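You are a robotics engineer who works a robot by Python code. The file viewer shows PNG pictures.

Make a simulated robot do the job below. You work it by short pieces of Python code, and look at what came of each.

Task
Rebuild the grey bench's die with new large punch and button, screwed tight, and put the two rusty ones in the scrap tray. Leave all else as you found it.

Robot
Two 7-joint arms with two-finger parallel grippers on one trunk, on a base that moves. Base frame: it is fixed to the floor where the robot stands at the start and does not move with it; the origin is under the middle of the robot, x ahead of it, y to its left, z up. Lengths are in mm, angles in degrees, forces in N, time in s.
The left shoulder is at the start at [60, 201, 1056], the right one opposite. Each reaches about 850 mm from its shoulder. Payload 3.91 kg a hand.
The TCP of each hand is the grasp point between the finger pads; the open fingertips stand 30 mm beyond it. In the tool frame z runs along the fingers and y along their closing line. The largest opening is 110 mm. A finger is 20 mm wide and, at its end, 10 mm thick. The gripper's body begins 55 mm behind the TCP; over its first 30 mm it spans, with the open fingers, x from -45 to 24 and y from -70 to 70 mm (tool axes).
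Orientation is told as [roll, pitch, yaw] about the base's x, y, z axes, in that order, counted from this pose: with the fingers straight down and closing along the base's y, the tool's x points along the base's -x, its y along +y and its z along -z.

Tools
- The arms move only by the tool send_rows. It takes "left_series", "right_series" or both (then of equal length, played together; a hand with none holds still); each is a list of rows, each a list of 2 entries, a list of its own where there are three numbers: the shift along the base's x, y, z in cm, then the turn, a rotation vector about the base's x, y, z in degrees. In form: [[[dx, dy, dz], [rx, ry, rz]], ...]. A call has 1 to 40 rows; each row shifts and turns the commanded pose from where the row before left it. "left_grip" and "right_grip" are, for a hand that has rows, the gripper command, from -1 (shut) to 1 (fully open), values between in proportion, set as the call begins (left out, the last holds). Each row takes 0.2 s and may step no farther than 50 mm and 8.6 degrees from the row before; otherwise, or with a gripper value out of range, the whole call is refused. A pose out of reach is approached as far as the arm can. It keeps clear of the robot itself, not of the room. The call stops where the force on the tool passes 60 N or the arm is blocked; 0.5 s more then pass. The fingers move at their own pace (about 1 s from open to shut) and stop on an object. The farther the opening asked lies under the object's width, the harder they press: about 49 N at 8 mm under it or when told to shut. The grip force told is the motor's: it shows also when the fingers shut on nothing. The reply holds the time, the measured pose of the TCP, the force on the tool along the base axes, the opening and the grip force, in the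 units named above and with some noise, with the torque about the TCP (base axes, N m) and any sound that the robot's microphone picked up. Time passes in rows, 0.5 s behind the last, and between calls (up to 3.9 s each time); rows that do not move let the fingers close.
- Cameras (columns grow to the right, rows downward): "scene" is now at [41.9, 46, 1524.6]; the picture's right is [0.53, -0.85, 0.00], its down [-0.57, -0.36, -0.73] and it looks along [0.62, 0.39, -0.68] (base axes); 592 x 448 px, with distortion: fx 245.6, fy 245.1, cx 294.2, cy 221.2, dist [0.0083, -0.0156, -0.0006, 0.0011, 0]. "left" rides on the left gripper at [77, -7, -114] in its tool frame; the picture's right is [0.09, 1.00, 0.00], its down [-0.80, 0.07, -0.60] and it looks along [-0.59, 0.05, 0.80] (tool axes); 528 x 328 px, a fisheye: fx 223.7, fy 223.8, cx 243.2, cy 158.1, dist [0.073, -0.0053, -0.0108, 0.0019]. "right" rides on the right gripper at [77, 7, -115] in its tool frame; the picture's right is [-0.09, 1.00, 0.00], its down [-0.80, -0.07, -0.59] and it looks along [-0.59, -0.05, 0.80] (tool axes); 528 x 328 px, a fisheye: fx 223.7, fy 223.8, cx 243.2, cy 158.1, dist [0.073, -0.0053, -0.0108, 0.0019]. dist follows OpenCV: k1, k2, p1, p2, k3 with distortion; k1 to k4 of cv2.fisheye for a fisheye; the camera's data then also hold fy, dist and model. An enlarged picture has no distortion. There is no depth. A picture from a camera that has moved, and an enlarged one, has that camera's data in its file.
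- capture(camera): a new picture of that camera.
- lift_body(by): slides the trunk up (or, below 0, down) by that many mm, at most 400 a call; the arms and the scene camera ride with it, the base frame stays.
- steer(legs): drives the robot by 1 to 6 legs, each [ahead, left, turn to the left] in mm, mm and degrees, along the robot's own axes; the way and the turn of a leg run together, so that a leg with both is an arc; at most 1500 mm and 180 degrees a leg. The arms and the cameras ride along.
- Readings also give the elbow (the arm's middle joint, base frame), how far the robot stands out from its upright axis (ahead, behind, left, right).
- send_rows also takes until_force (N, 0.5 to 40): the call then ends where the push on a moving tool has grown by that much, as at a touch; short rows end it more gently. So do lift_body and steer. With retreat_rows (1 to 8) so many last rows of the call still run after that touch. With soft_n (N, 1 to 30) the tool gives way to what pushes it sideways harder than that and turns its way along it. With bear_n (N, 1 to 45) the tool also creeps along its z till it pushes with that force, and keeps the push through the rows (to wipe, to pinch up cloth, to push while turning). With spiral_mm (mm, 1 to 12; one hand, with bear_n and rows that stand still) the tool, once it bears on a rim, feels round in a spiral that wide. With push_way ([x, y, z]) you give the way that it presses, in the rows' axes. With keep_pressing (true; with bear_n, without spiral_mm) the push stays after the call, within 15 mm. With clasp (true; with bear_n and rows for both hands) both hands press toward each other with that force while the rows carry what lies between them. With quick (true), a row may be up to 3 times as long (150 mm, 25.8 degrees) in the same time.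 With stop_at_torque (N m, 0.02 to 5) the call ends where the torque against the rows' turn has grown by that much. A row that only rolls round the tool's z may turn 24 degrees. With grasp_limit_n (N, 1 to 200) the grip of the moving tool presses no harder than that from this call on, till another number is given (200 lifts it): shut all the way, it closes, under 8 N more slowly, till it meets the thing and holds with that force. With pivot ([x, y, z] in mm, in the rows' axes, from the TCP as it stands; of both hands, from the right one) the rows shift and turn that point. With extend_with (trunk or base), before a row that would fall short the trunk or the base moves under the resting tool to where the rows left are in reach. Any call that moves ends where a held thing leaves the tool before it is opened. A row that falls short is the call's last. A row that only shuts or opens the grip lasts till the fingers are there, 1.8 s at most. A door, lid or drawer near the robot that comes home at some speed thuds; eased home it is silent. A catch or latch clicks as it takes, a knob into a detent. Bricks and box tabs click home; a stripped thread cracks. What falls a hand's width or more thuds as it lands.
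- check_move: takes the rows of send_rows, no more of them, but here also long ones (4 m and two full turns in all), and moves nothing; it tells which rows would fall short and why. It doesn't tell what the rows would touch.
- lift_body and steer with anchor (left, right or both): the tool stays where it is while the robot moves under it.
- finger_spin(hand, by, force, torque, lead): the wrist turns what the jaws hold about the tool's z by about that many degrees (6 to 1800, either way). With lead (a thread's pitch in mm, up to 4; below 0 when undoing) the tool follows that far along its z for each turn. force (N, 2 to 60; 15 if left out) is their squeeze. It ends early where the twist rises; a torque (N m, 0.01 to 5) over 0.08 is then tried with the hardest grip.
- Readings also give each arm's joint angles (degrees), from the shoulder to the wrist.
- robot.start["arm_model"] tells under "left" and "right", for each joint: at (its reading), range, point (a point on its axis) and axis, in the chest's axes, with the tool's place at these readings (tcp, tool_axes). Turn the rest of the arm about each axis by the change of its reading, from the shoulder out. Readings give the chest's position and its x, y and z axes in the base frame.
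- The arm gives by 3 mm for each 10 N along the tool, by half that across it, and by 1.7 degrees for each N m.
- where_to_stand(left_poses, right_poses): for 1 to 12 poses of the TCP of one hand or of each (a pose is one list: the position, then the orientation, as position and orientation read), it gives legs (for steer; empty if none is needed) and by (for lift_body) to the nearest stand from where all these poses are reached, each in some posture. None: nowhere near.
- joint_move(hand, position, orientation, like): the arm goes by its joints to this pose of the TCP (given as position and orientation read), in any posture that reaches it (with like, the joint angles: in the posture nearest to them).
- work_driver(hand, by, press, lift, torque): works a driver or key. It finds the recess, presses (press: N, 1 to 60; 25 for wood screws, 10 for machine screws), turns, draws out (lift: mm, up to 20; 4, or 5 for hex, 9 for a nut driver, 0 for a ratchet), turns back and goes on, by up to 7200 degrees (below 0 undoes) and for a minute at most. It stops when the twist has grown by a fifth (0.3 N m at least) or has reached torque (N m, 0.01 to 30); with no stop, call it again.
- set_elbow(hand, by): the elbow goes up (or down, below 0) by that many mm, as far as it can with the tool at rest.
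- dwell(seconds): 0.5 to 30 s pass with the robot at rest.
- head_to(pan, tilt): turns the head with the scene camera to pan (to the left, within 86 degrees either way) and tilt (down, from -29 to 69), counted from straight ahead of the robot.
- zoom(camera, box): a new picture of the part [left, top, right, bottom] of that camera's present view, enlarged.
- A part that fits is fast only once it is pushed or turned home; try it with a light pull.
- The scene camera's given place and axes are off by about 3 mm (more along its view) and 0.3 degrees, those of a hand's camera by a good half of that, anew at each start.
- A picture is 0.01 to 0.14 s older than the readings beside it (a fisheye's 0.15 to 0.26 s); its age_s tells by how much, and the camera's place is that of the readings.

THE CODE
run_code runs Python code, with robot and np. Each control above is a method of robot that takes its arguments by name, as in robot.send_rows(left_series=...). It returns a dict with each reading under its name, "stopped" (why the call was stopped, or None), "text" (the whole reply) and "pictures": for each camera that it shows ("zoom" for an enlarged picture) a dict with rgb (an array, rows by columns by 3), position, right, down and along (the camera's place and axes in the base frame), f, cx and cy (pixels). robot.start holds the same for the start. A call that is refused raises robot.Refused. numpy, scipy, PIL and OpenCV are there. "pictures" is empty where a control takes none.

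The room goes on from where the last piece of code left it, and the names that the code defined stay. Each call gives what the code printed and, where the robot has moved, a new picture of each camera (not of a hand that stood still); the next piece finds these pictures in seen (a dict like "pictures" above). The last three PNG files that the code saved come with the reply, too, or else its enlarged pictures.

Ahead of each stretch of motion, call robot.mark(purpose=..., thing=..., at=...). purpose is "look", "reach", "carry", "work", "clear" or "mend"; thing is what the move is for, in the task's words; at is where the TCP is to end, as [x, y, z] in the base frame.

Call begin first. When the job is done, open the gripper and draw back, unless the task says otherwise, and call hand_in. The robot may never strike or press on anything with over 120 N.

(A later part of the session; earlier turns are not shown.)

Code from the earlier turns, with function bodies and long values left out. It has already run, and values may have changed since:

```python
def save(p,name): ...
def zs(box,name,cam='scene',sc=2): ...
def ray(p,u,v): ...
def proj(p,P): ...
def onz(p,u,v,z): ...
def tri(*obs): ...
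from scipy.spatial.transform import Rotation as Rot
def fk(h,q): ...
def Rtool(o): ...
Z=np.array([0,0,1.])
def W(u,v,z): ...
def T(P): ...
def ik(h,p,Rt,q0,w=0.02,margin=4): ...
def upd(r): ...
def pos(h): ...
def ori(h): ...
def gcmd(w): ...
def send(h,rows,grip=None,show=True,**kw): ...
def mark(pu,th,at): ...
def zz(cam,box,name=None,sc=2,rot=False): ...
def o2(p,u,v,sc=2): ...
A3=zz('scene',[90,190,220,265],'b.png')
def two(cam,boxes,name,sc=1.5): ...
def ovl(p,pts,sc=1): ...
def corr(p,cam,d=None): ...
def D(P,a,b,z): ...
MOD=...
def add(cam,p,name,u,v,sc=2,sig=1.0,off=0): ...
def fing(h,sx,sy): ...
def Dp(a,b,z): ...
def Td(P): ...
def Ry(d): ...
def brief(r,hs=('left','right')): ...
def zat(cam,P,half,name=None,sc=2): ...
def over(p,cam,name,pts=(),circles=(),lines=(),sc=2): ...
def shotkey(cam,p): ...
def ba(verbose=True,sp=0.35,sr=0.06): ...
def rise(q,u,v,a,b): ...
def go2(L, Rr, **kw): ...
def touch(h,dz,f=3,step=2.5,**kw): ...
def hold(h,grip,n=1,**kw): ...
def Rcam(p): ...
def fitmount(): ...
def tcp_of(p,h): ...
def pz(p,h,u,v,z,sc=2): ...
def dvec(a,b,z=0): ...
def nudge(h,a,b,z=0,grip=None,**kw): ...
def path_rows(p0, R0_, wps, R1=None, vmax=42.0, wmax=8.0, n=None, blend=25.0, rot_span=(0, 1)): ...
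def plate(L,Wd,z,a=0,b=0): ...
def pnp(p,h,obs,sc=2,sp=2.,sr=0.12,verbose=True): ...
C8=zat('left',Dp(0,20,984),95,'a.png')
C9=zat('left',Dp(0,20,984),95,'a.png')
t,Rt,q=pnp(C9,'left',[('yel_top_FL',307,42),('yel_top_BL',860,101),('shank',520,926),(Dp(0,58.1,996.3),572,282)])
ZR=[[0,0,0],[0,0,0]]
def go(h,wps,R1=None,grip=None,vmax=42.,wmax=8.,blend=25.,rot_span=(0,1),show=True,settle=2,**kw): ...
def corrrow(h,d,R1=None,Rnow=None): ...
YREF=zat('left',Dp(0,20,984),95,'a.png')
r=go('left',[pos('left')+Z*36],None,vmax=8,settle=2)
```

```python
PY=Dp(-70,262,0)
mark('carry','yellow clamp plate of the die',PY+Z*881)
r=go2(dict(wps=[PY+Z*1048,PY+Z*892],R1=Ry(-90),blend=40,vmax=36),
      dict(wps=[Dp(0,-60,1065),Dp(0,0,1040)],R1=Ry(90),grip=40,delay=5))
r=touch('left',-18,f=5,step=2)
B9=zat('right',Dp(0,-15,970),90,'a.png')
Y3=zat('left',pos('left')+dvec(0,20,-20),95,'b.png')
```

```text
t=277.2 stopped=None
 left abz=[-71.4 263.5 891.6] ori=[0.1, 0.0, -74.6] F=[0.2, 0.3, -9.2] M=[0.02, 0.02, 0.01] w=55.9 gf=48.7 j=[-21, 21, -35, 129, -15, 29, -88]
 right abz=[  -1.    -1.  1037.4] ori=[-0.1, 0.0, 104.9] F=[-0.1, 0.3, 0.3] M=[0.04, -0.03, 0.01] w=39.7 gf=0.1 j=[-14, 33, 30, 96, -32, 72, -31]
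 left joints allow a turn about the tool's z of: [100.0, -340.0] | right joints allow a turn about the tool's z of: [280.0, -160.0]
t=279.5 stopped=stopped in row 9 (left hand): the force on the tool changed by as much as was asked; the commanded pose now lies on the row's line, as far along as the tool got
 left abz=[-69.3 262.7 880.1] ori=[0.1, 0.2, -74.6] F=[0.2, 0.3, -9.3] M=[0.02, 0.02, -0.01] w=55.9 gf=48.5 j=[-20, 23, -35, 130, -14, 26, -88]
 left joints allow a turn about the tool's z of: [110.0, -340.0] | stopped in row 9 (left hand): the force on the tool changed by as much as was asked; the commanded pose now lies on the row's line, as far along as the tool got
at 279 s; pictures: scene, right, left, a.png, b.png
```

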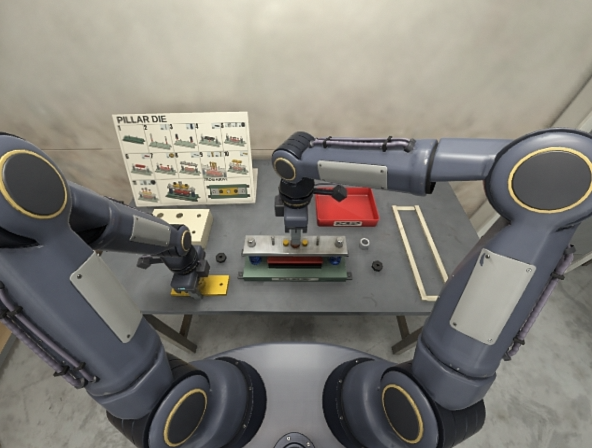

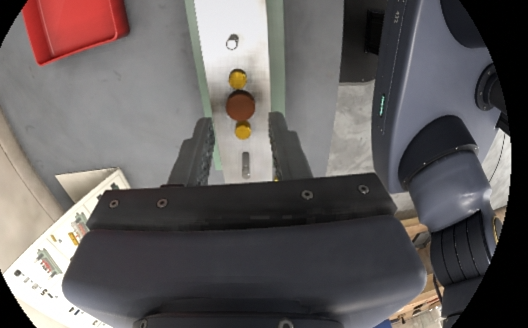

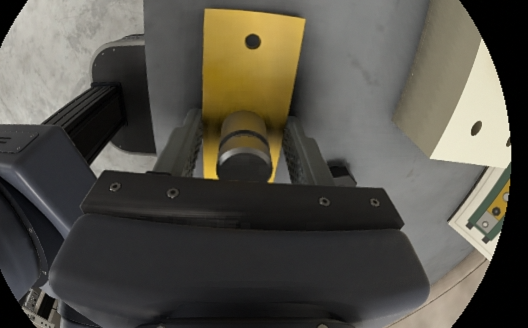

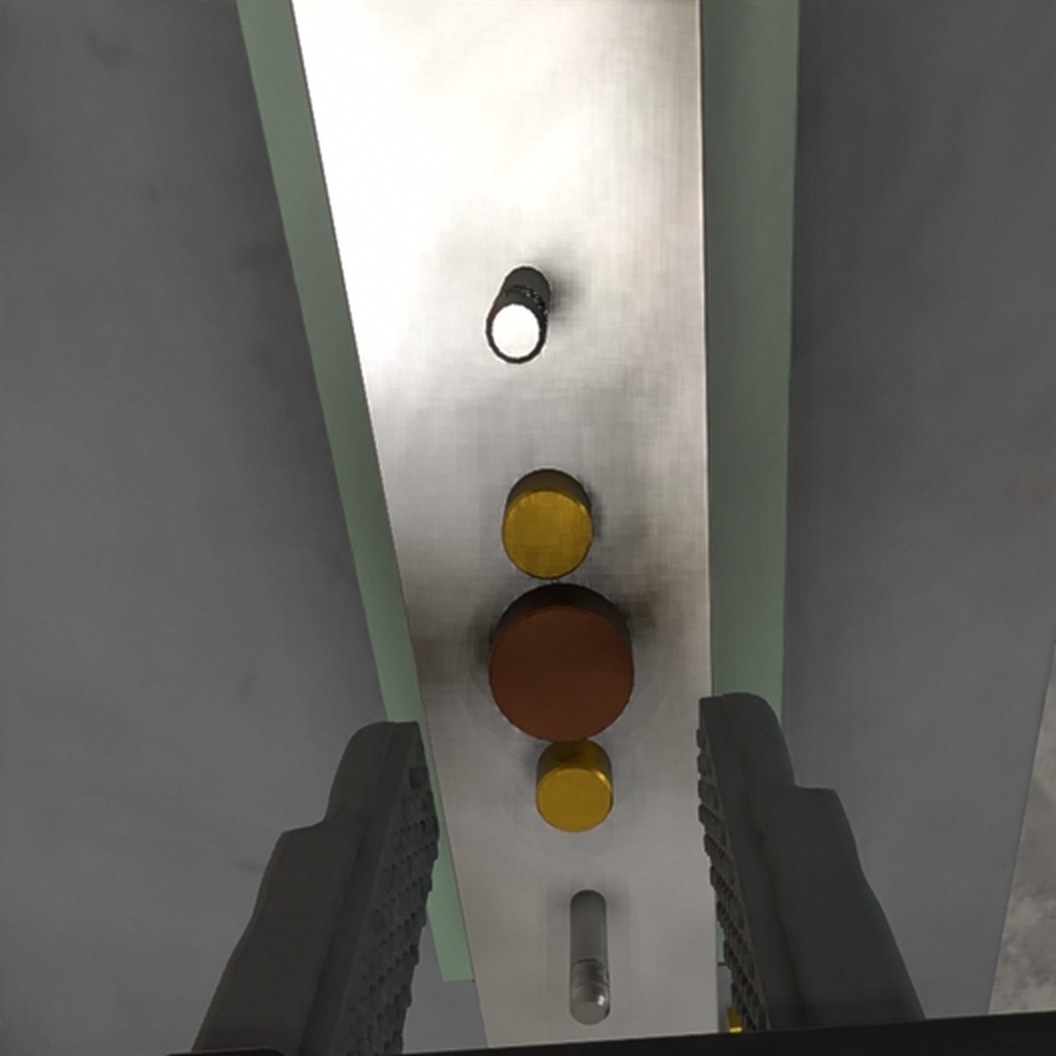

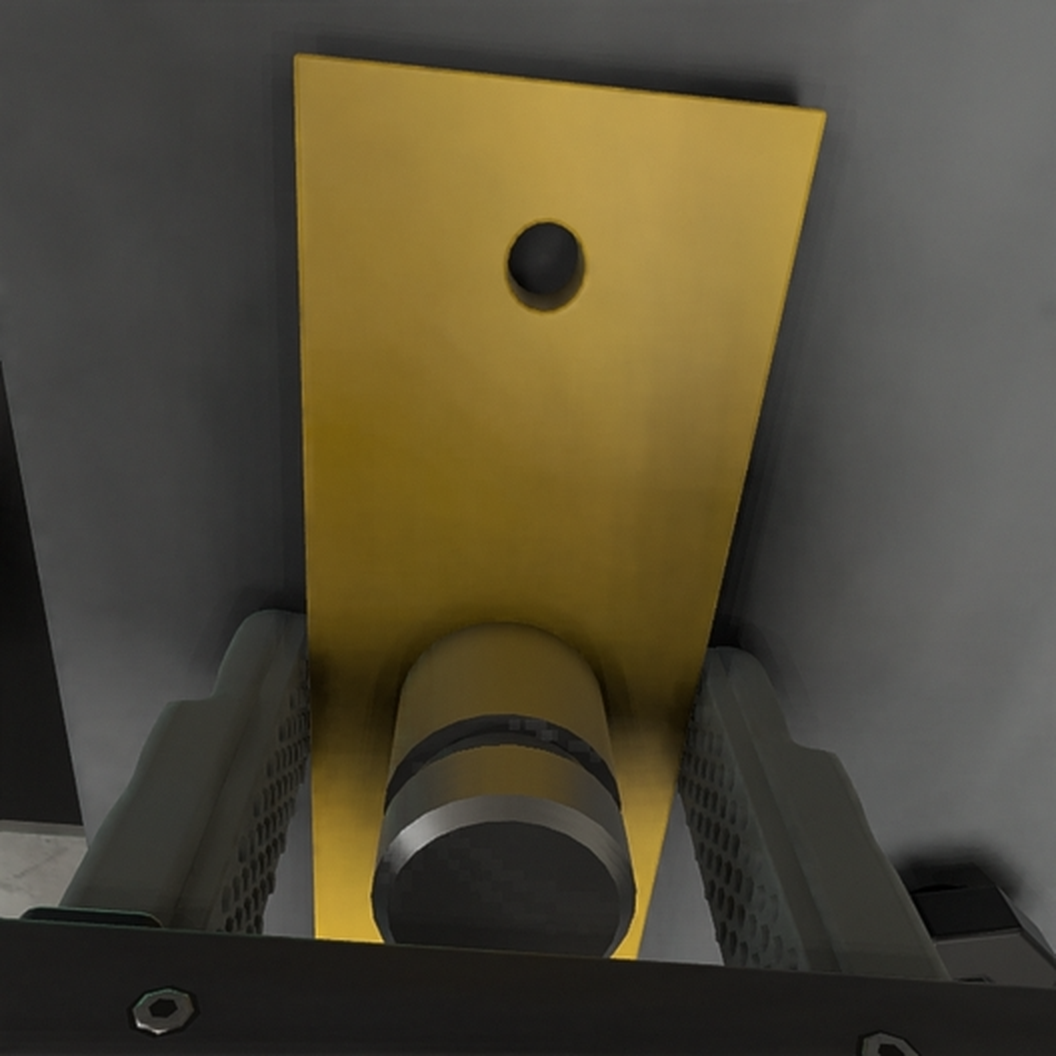

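```python
MOD['studL']=lambda P:D(P,0,P['dk'],996.3); MOD['studR']=lambda P:D(P,0,-P['dk'],996.3)
t,Rt,q=pnp(B9,'right',[('studR',515,331),('studL',590,1003),(Dp(0,0,972.9),562,673)])
for u,v in [(547,533),(574,797),(562,673),(490,676),(634,670),(502,535),(593,531)]: print(Td(onz(q,(u+.5)/2-.5,(v+.5)/2-.5,972.9)))
mark('clear','yellow clamp plate of the die',PY+Z*1000)
send('left',[[[0,0,-0.12],[0,0,0]],ZR,ZR],grip=76)
Yrest=(pos('left').copy(),ori('left').copy())
mark('reach','rusty large punch',Dp(0,0,993))
d=Dp(0,0,993)-t
r=go2(dict(wps=[pos('left')+Z*75,Dp(-40,240,1050)],R1=Ry(-90)),dict(wps=[pos('right')+d*[1,1,.3],pos('right')+d],R1=Ry(90),vmax=14))
r=hold('right',None,n=1)
B10=zat('right',Dp(0,-15,970),80,'a.png')
```

```text
pnp tcp [-1.09, -1.31, 1040.87] ori [-0.08, 0.06, 104.96] cam-derived [  -3.5   -2.5 1037.7] read [  -1.    -0.9 1037.4] res 0.4
[ -0.1 -24.9 972.9]
[  0.1  25.5 972.9]
[ -0.1  -0.1 972.9]
[ 12.8  -0.7 972.9]
[-13.1   0.5 972.9]
[  7.4 -25.3 972.9]
[ -7.7 -24.6 972.9]
t=280.2 stopped=None
 left abz=[-69.7 262.5 880.2] ori=[0.2, 0.2, -74.6] F=[1.5, 0.4, 3.1] M=[0.01, 0.07, -0.01] w=75.6 gf=0.0 j=[-20, 23, -34, 130, -14, 26, -88]
 left joints allow a turn about the tool's z of: [110.0, -340.0]
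t=282.2 stopped=None
 left abz=[ -40.7  238.9 1047. ] ori=[-0.3, -0.5, -75.1] F=[-0.1, 1.5, -0.2] M=[-0.01, -0.01, -0.01] w=75.5 gf=0.1 j=[-36, 4, -31, 113, -19, 66, -77]
 right abz=[  1.8  -0.7 992.3] ori=[-0.1, 0.1, 105.1] F=[1.3, -0.7, 5.0] M=[-0.04, 0.1, 0.0] w=39.7 gf=0.1 j=[-14, 36, 28, 100, -35, 65, -29]
 left joints allow a turn about the tool's z of: [90.0, -250.0] | right joints allow a turn about the tool's z of: [280.0, -160.0]
t=282.5 stopped=None
 right abz=[  1.8  -0.7 992.3] ori=[-0.1, 0.1, 105.1] F=[-0.6, -1.3, 4.9] M=[-0.02, 0.11, 0.0] w=39.7 gf=0.0 j=[-14, 36, 28, 100, -35, 65, -29]
 right joints allow a turn about the tool's z of: [280.0, -160.0]
at 283 s; pictures: scene, right, left, a.png
```

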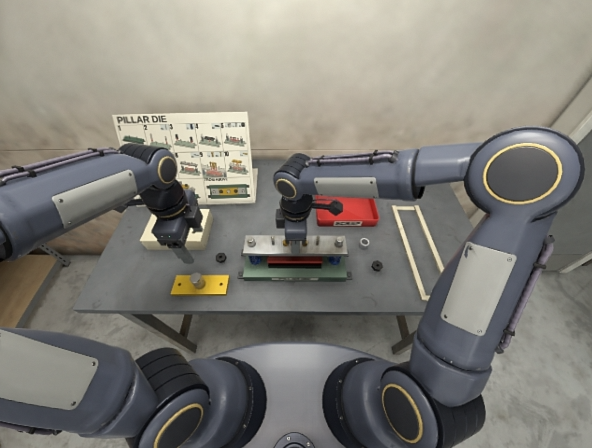

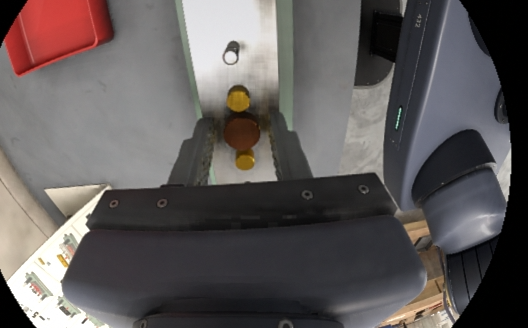

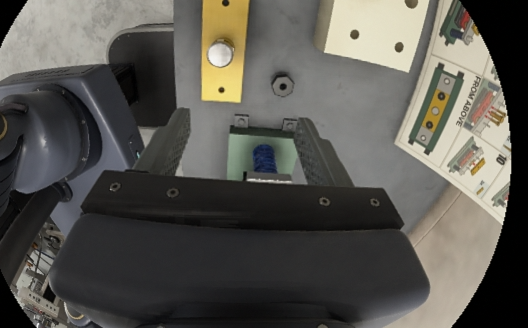

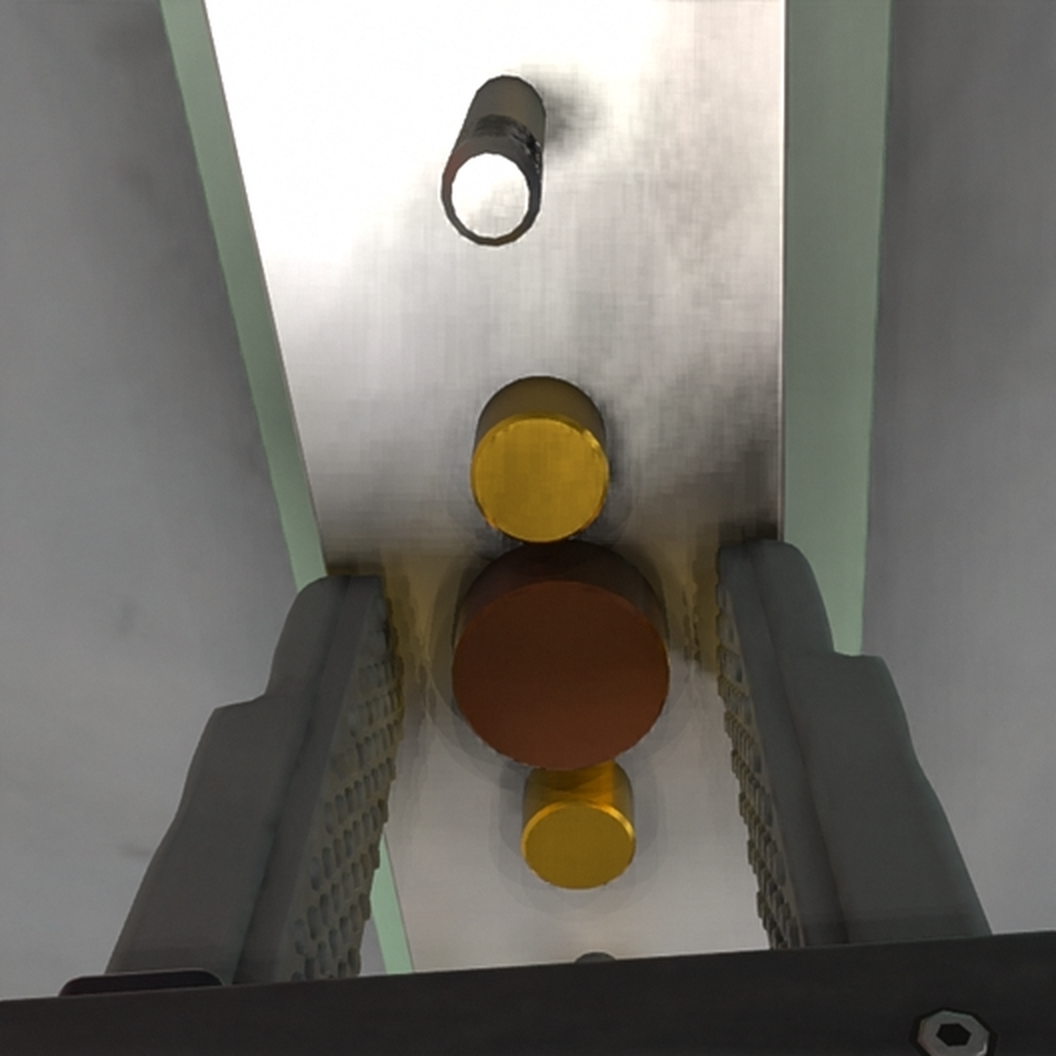

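```python
t,Rt,q=pnp(B10,'right',[('studR',491,196),(Dp(0,0,972.9),561,675),(Dp(0,-25.2,972.9),540,479),(Dp(0,25.2,972.9),579,846)])
send('right',[[[0,0,0.3],[0,0,0]],ZR,ZR],grip=0)
mark('carry','rusty large punch',Dp(200,-150,905))
r=go('right',[pos('right')+Z*72],None,vmax=14,until_force=20)
As=zat('scene',Dp(0,0,1000),32,'a.png')
```

```text
pnp tcp [0.57, -1.43, 993.56] ori [-0.01, -0.15, 105.01] cam-derived [ -1.  -2. 991.] read [  1.8  -0.7 992.3] res 2.2
t=283.2 stopped=None
 right abz=[  1.1  -1.9 993.8] ori=[0.0, 0.2, 105.1] F=[-2.1, -0.2, -1.0] M=[-0.01, 0.03, -0.02] w=25.2 gf=48.1 j=[-14, 36, 28, 100, -35, 65, -29]
 right joints allow a turn about the tool's z of: [280.0, -160.0]
t=286.9 stopped=None
 right abz=[   0.7    0.3 1065.4] ori=[-0.1, 0.2, 105.1] F=[0.4, 0.3, -1.8] M=[-0.01, 0.0, 0.0] w=24.9 gf=49.6 j=[-15, 31, 31, 93, -30, 76, -33]
 right joints allow a turn about the tool's z of: [280.0, -160.0]
at 287 s; pictures: scene, right, a.png
```

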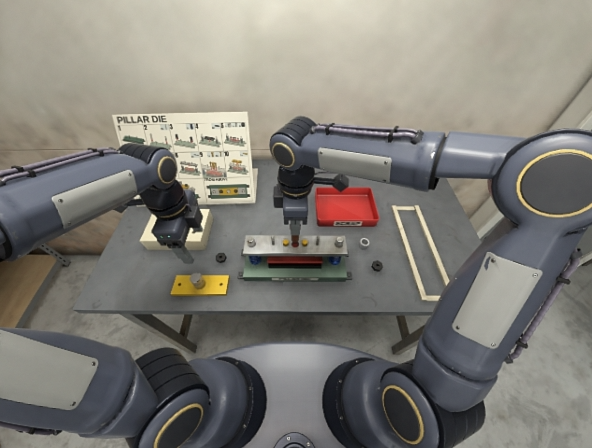

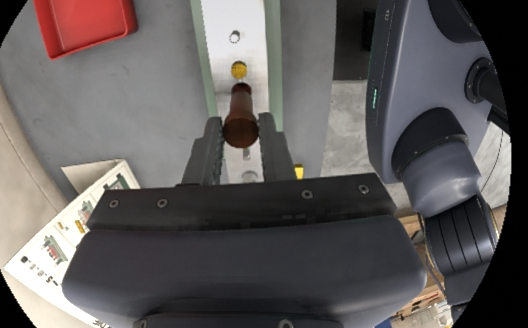

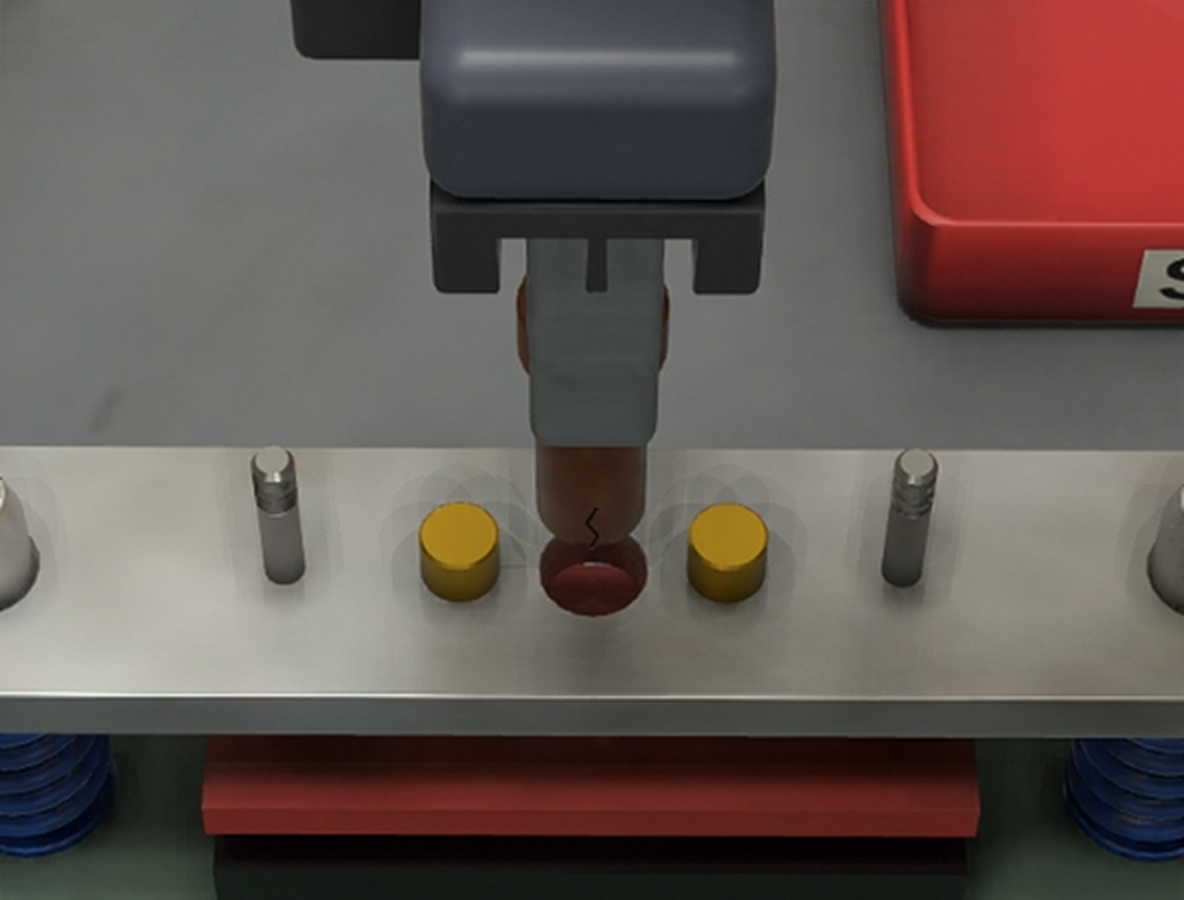

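```python
qs=corr(As,'scene')
print('punch tip centre',rise(qs,591,508,0.5,0),'studs',rise(qs,272,460,0,58.1),rise(qs,916,462,0,-58.1),'small',rise(qs,458,535,0,25.2),'hole',rise(qs,594,573,0,0))
print('hole edges',Td(pz(As,'scene',540,573,960.4)),Td(pz(As,'scene',648,573,960.4)))
At=zz('scene',[305,175,391,240],'a.png')
Bt=zz('right',[25,0,150,70],'b.png')
Cb=zz('left',[300,0,430,100],'c.png')
```

```text
punch tip centre [  0.5   0.2 980.6] studs [  0.1  57.8 996.4] [ -0.  -58.3 996.7] small [  0.   24.9 972. ] hole [ -0.   -0.5 959.2]
hole edges [ -0.8   9.7 960.4] [ -0.7 -10.6 960.4]
at 287 s; pictures: a.png, b.png, c.png
```

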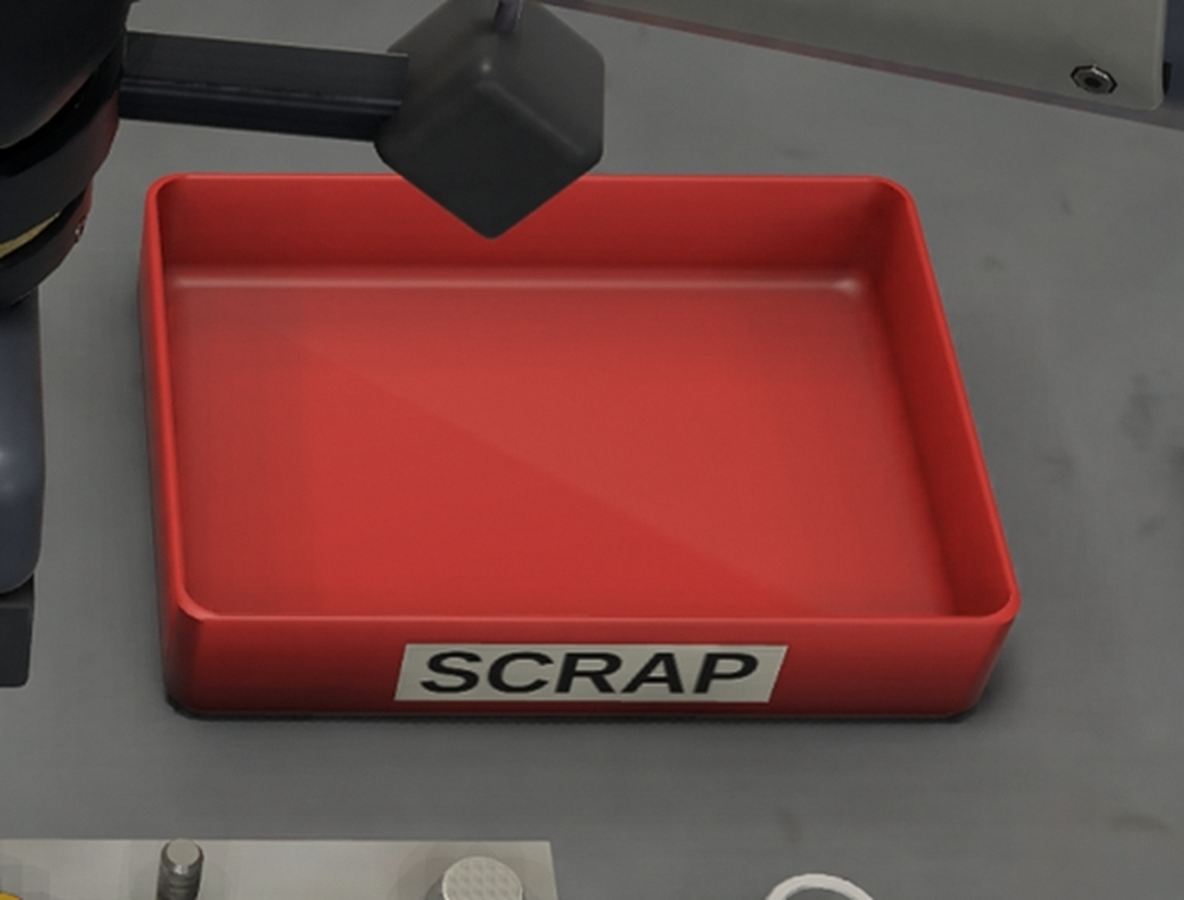

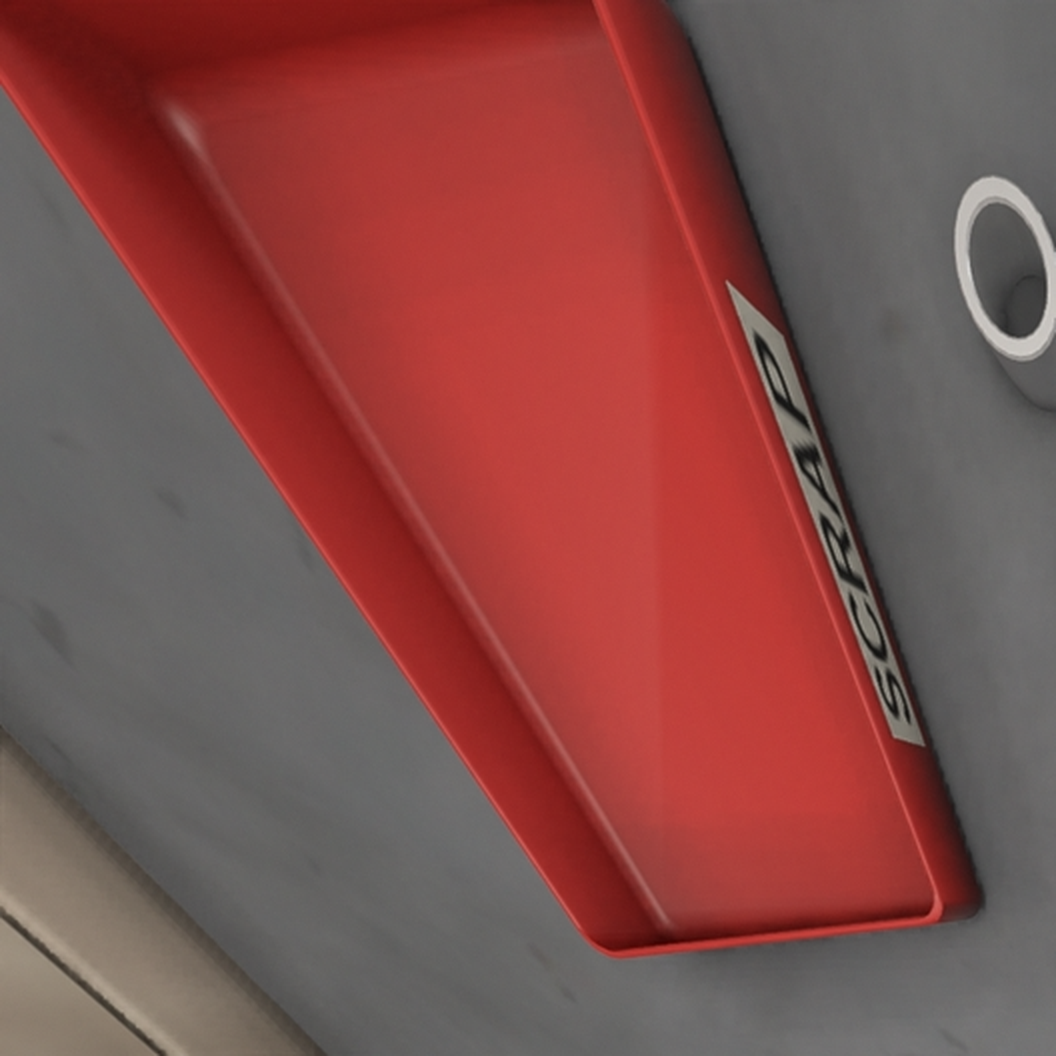

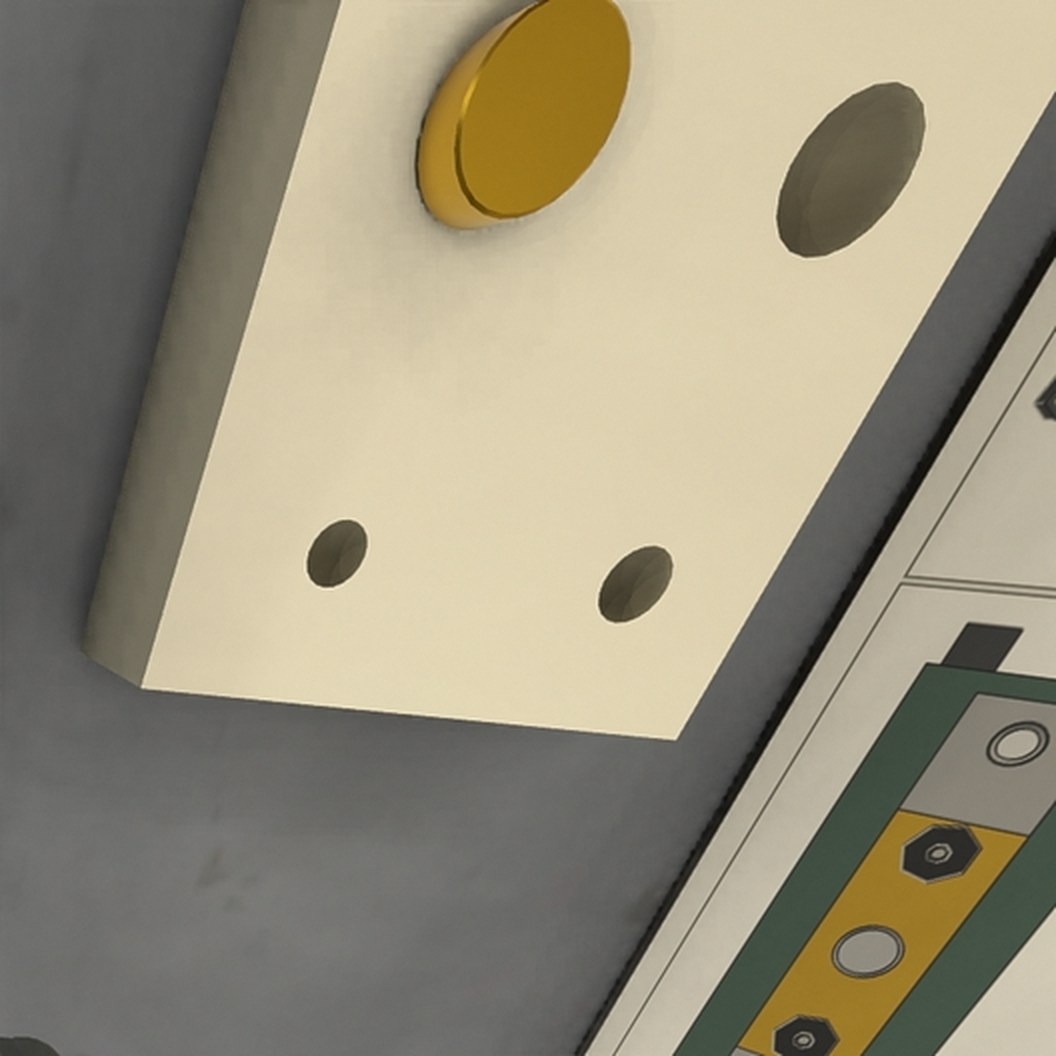

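```python
def c2(p,h,u,v): return o2(corr(p,h),u,v)
X,e=tri(c2(At,'scene',188,612),c2(Bt,'right',937,915)); print('tray rim FL',Td(X),e); zr=X[2]
X,e=tri(c2(At,'scene',156,180),c2(Bt,'right',603,950)); print('tray rim BL',Td(X),e)
for u,v in [(1015,615),(900,182)]: print(Td(pz(At,'scene',u,v,zr)))
print('tray foot',Td(pz(At,'scene',190,716,848.5)),Td(pz(At,'scene',960,718,848.5)))
for n,a_,b_ in [('block FR',(1007,570),(141,688)),('block BR',(1087,283),(677,740)),('small hole',(946,489),(337,553)),('mid hole',(992,340),(636,584)),('new punch',(746,465),(545,103))]:
    X,e=tri(c2(A3,'scene',*a_),c2(Cb,'left',*b_)); print(n,Td(X),e)
Ua=dvec(1,0); Vb=dvec(0,1)
def tilt_a(R,deg): return Rot.from_rotvec(Ua*deg,degrees=True).as_matrix()@R
Rt=tilt_a(Ry(90),50); print('tool z',np.round([Rt[:,2]@Ua,Rt[:,2]@Vb,Rt[2,2]],2).tolist())
tip=Dp(215,-135,852+8); tcp=tip-Rt[:,2]*85; print(Td(tcp))
p0=pos('right')
rows=path_rows(p0,ori('right'),[p0+Z*35,tcp*[1,1,0]+Z*1060,tcp+Z*12],Rt,blend=60,rot_span=(0.12,0.85))
print(len(rows),robot.check_move(right_series=rows)['text'])
```

```text
tray rim FL [146.3 -77.5 882.5] [0.69, 0.69]
tray rim BL [306.3 -78.7 867.4] [0.71, 0.71]
[ 146.8 -272.8  882.5]
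[ 292.1 -272.7  882.5]
tray foot [141.3 -79.8 848.5] [ 141.7 -267.6  848.5]
block FR [ 46.9 280.2 901.1] [0.46, 0.46]
block BR [171.1 280.5 901.4] [0.09, 0.09]
small hole [ 79.1 308.3 901.3] [0.48, 0.48]
mid hole [144.1 308.4 901.2] [0.42, 0.42]
new punch [ 79.4 370.5 914.5] [0.4, 0.4]
tool z [-0.0, 0.77, -0.64]
[ 215.  -200.1  914.6]
14 every row is in reach
at 287 s; pictures: scene
```

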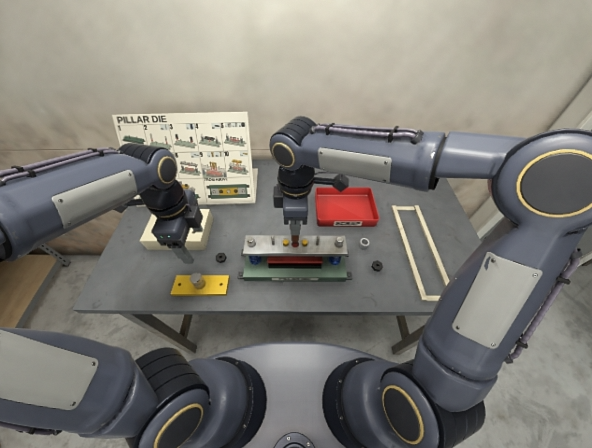

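```python
mark('carry','rusty large punch',tcp)
r=go2(dict(wps=[Dp(0,40,1050),Dp(0,0,1030)],R1=Ry(-90),delay=6),
      dict(wps=[p0+Z*35,tcp*[1,1,0]+Z*1060,tcp+Z*12],R1=Rt,blend=60,rot_span=(0.12,0.85),vmax=36))
r=touch('right',-22,f=3,step=2.5)
C10=zat('left',Dp(0,15,965),95,'a.png')
As=zat('scene',Dp(215,-170,870),30,'b.png')
```

```text
t=291.3 stopped=None
 left abz=[   0.3    0.4 1031.7] ori=[0.2, 0.2, -75.0] F=[0.1, -0.8, -0.9] M=[-0.02, 0.01, 0.01] w=75.5 gf=0.0 j=[-51, 31, -19, 97, -7, 63, -52]
 right abz=[ 212.1 -199.4  927.1] ori=[0.0, -50.1, 105.3] F=[-0.5, -0.1, -2.1] M=[-0.08, -0.01, -0.02] w=24.9 gf=48.8 j=[31, 62, 39, 56, -5, 72, -97]
 left joints allow a turn about the tool's z of: [160.0, -280.0] | right joints allow a turn about the tool's z of: [290.0, -90.0]
t=293.5 stopped=stopped in row 8 (right hand): the force on the tool changed by as much as was asked; the commanded pose now lies on the row's line, as far along as the tool got
 right abz=[ 214.3 -200.4  912.2] ori=[-0.1, -50.2, 105.3] F=[0.4, -0.2, 0.6] M=[0.02, 0.03, -0.01] w=24.9 gf=48.7 j=[31, 64, 39, 56, -5, 72, -98]
 right joints allow a turn about the tool's z of: [290.0, -90.0] | stopped in row 8 (right hand): the force on the tool changed by as much as was asked; the commanded pose now lies on the row's line, as far along as the tool got
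at 293 s; pictures: scene, right, left, a.png, b.png
```

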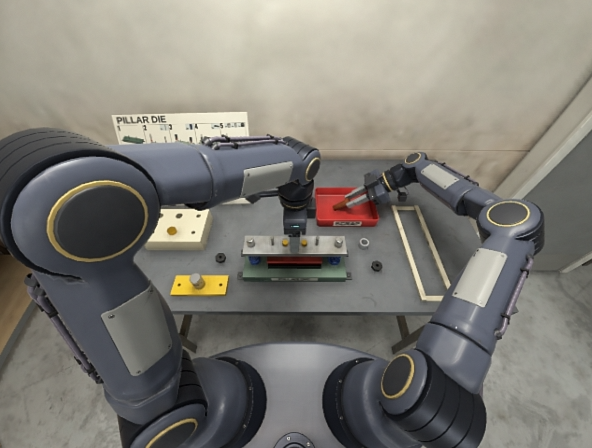

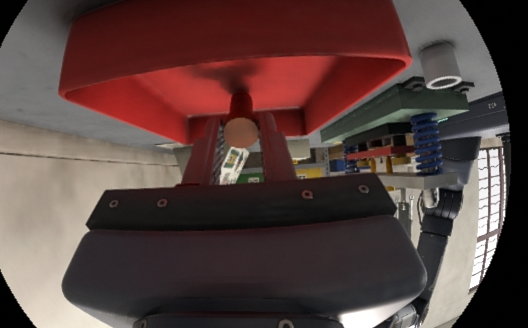

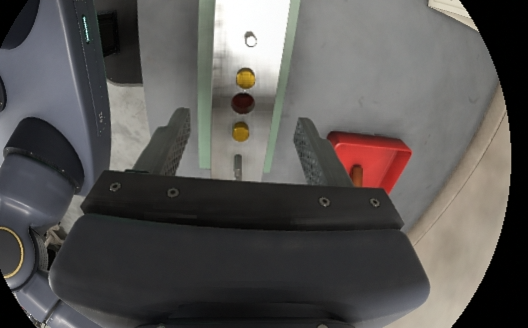

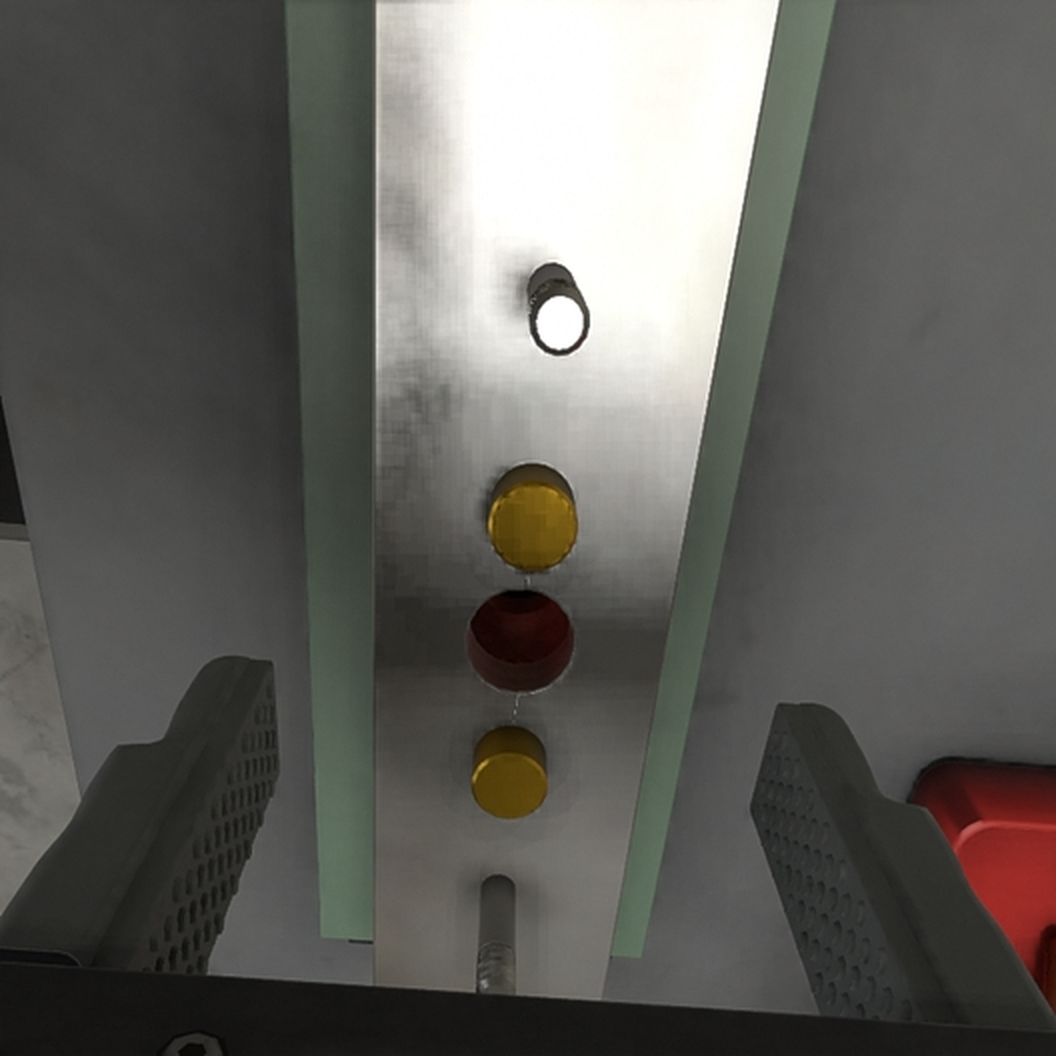

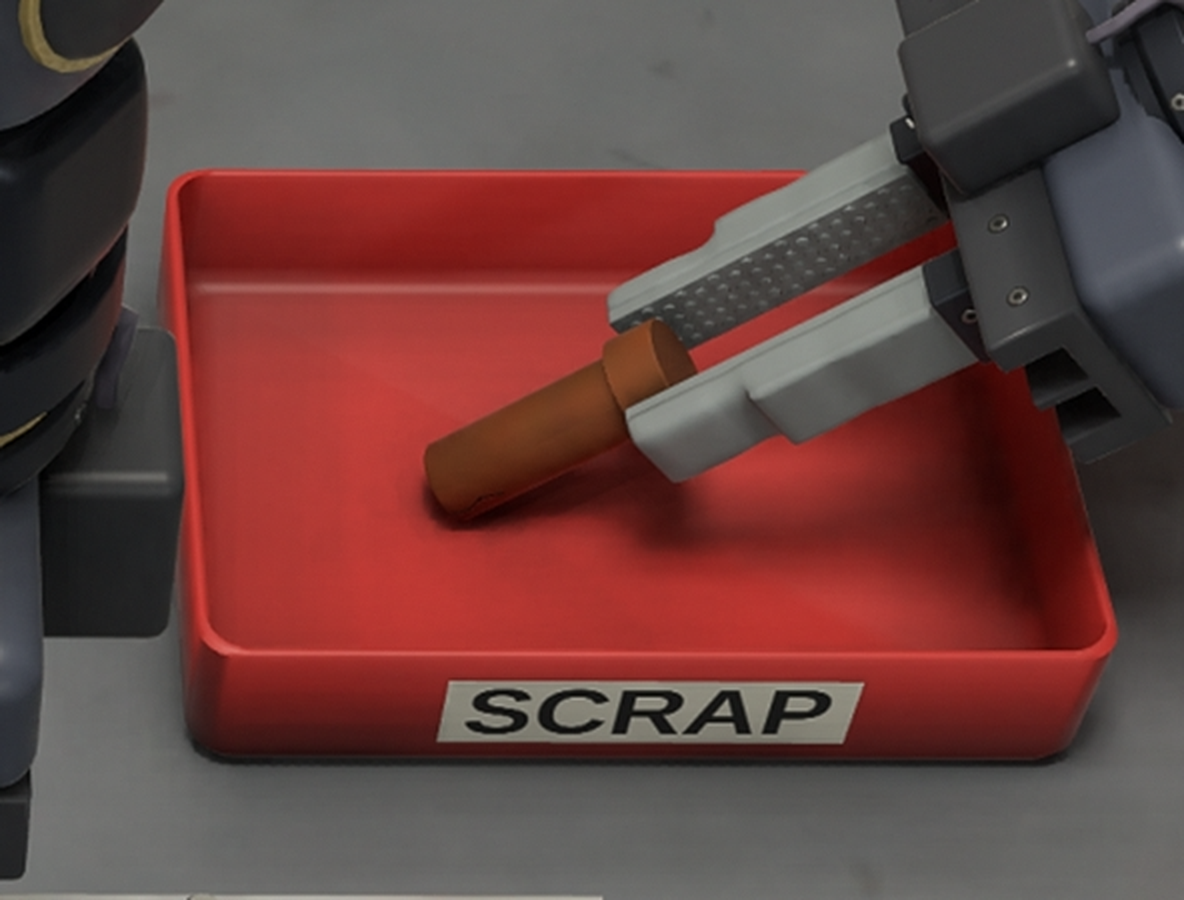

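```python
Bs=zz('right',[335,115,445,195],'a.png')
Bs2=zz('right',[355,135,410,180],'b.png')
t,Rt_,q=pnp(C10,'left',[('studL',560,323),(Dp(0,0,960.4),521,642),(Dp(0,25.2,972.9),533,526),(Dp(0,-25.2,972.9),510,785),('base_top_FR',320,937),('base_top_BR',641,957)])
```

```text
pnp tcp [0.15, 1.02, 1032.39] ori [0.2, 0.25, -75.01] cam-derived [   0.4    1.9 1030.4] read [   0.3    0.5 1031.2] res 1.6
at 293 s; pictures: a.png, b.png
```

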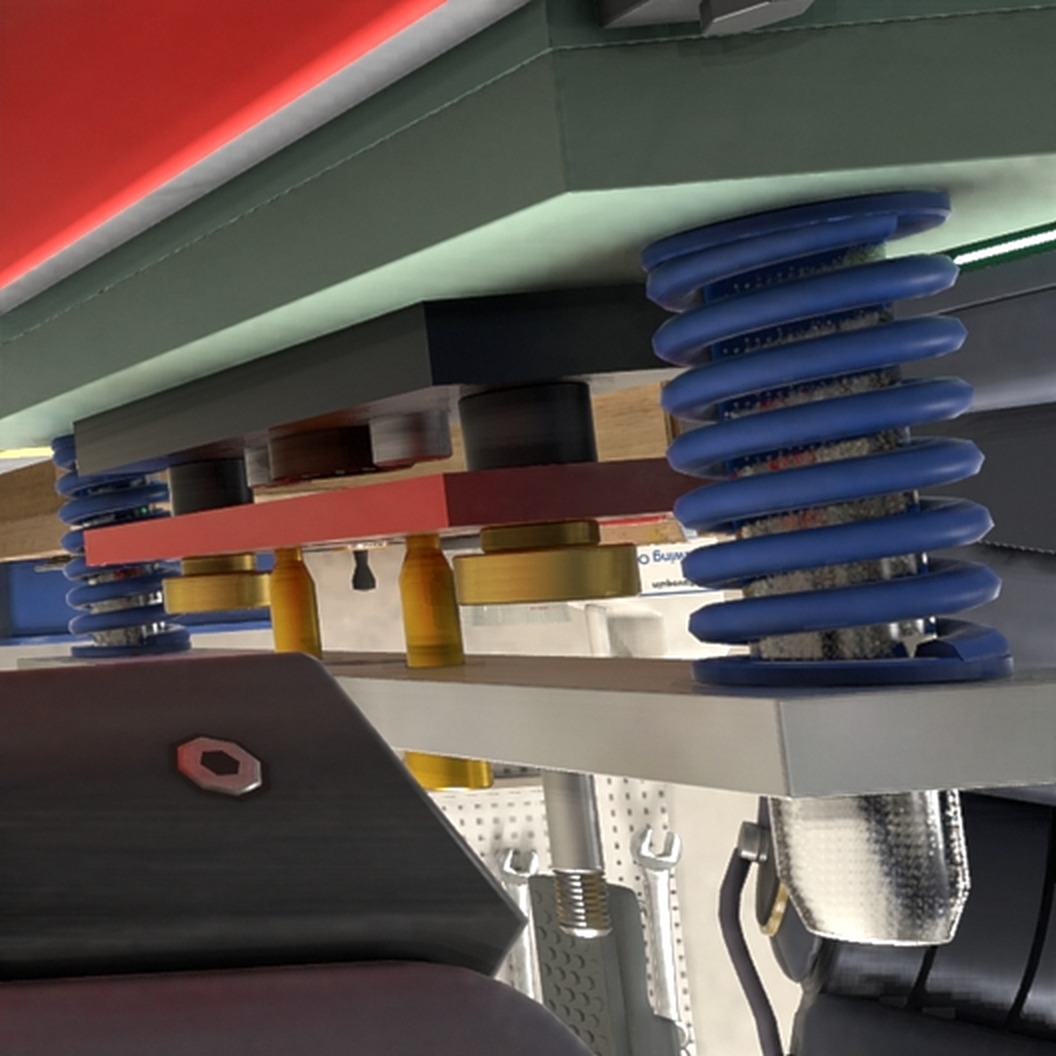

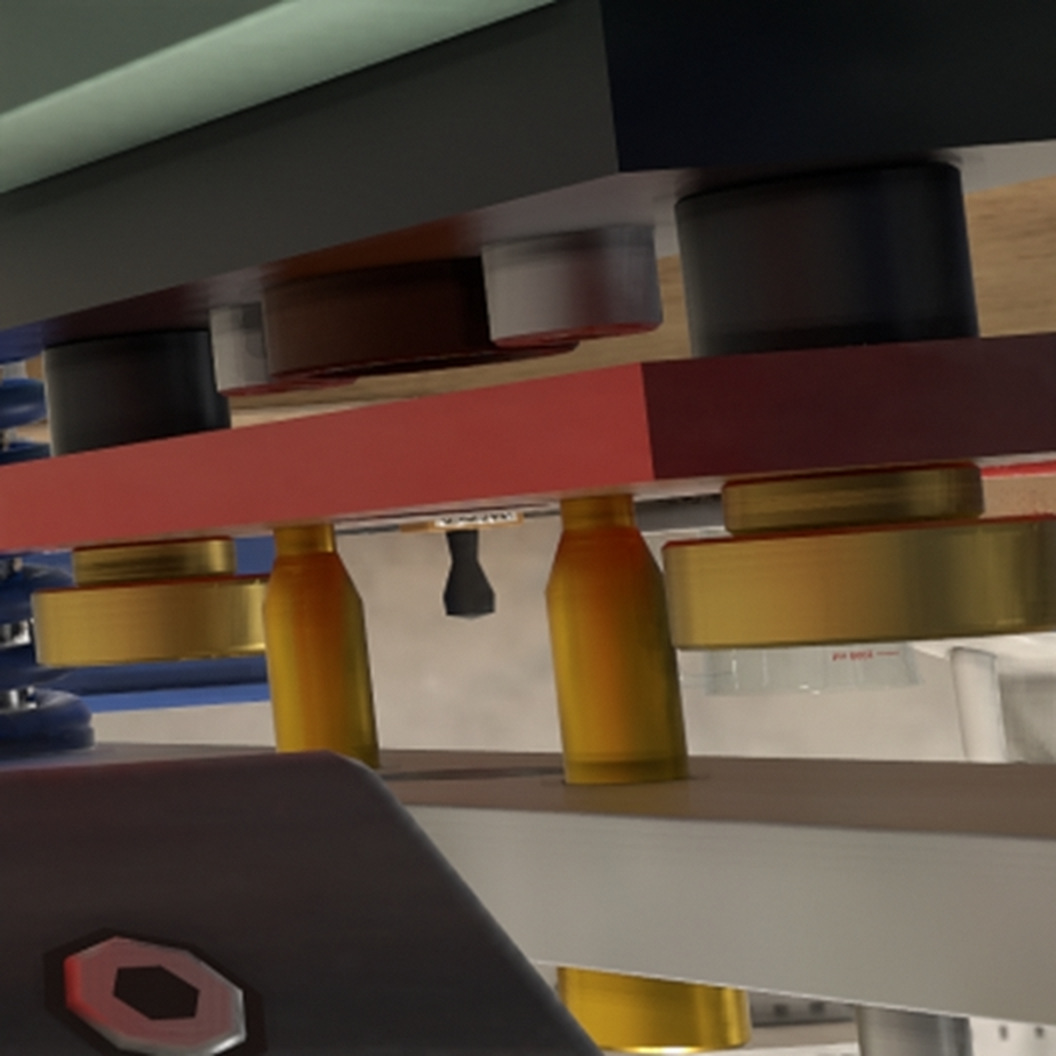

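```python
q=corr(Bs2,'right')
print('nutR top',rise(q,872,640,0,-58),'head bottom',rise(q,866,530,0,-58),'neck bottom',rise(q,850,475,0,-58),'spacer bottom',rise(q,815,185,0,-58))
print('button top',rise(q,425,360,0,0),'bottom',rise(q,420,272,0,0),'small btn top',rise(q,577,335,0,-25),rise(q,570,236,0,-25))
print('red top corner',rise(q,652,479,27.7,-75.1),'red bot',rise(q,641,363,27.7,-75.1),'blk top',rise(q,618,173,27.7,-75.1))
mark('clear','rusty large punch',Dp(60,-250,1040))
hold('right',44,n=2,show=False)
mark('reach','grey punch holder plate',Dp(0,0,958))
d=Dp(0,0,958)-t
pr=pos('right')
r=go2(dict(wps=[pos('left')+d*[1,1,.3],pos('left')+d],R1=Ry(-90),vmax=16),dict(wps=[pr-Rt[:,2]*35+Z*25,Dp(60,-260,1030)],R1=Ry(90),rot_span=(0.15,1)))
r=hold('left',None,n=1)
C11=zat('left',Dp(0,15,965),110,'a.png')
As=zat('scene',Dp(215,-170,870),30,'b.png')
```

```text
nutR top [ -1.3 -58.9 934.7] head bottom [ -1.6 -59.2 925. ] neck bottom [ -1.1 -58.8 920. ] spacer bottom [ -1.  -58.8 894. ]
button top [ -1.2  -0.7 903.2] bottom [ -1.5  -0.9 893.6] small btn top [ -0.9 -25.6 903.4] [ -1.2 -25.8 893.5]
red top corner [ 27.1 -75.5 919.6] red bot [ 27.  -75.6 909.8] blk top [ 27.1 -75.5 893.6]
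t=296.9 stopped=None
 left abz=[  1.4   0.3 956.3] ori=[0.1, -0.3, -75.2] F=[0.5, -0.1, -0.9] M=[0.01, 0.01, -0.02] w=75.5 gf=0.1 j=[-47, 38, -18, 102, -7, 50, -53]
 right abz=[  59.5 -258.2 1033.3] ori=[-0.3, -0.2, 104.8] F=[0.3, 0.9, -0.5] M=[0.02, 0.0, 0.01] w=43.8 gf=0.0 j=[19, 20, 26, 95, -31, 70, -72]
 left joints allow a turn about the tool's z of: [160.0, -280.0] | right joints allow a turn about the tool's z of: [260.0, -120.0]
t=297.2 stopped=None
 left abz=[  1.3   0.6 955.8] ori=[0.1, -0.3, -75.2] F=[0.4, 0.6, -0.1] M=[0.02, -0.03, -0.04] w=75.5 gf=0.1 j=[-47, 38, -18, 102, -7, 50, -53]
 left joints allow a turn about the tool's z of: [160.0, -280.0]
at 297 s; pictures: scene, right, left, a.png, b.png
```

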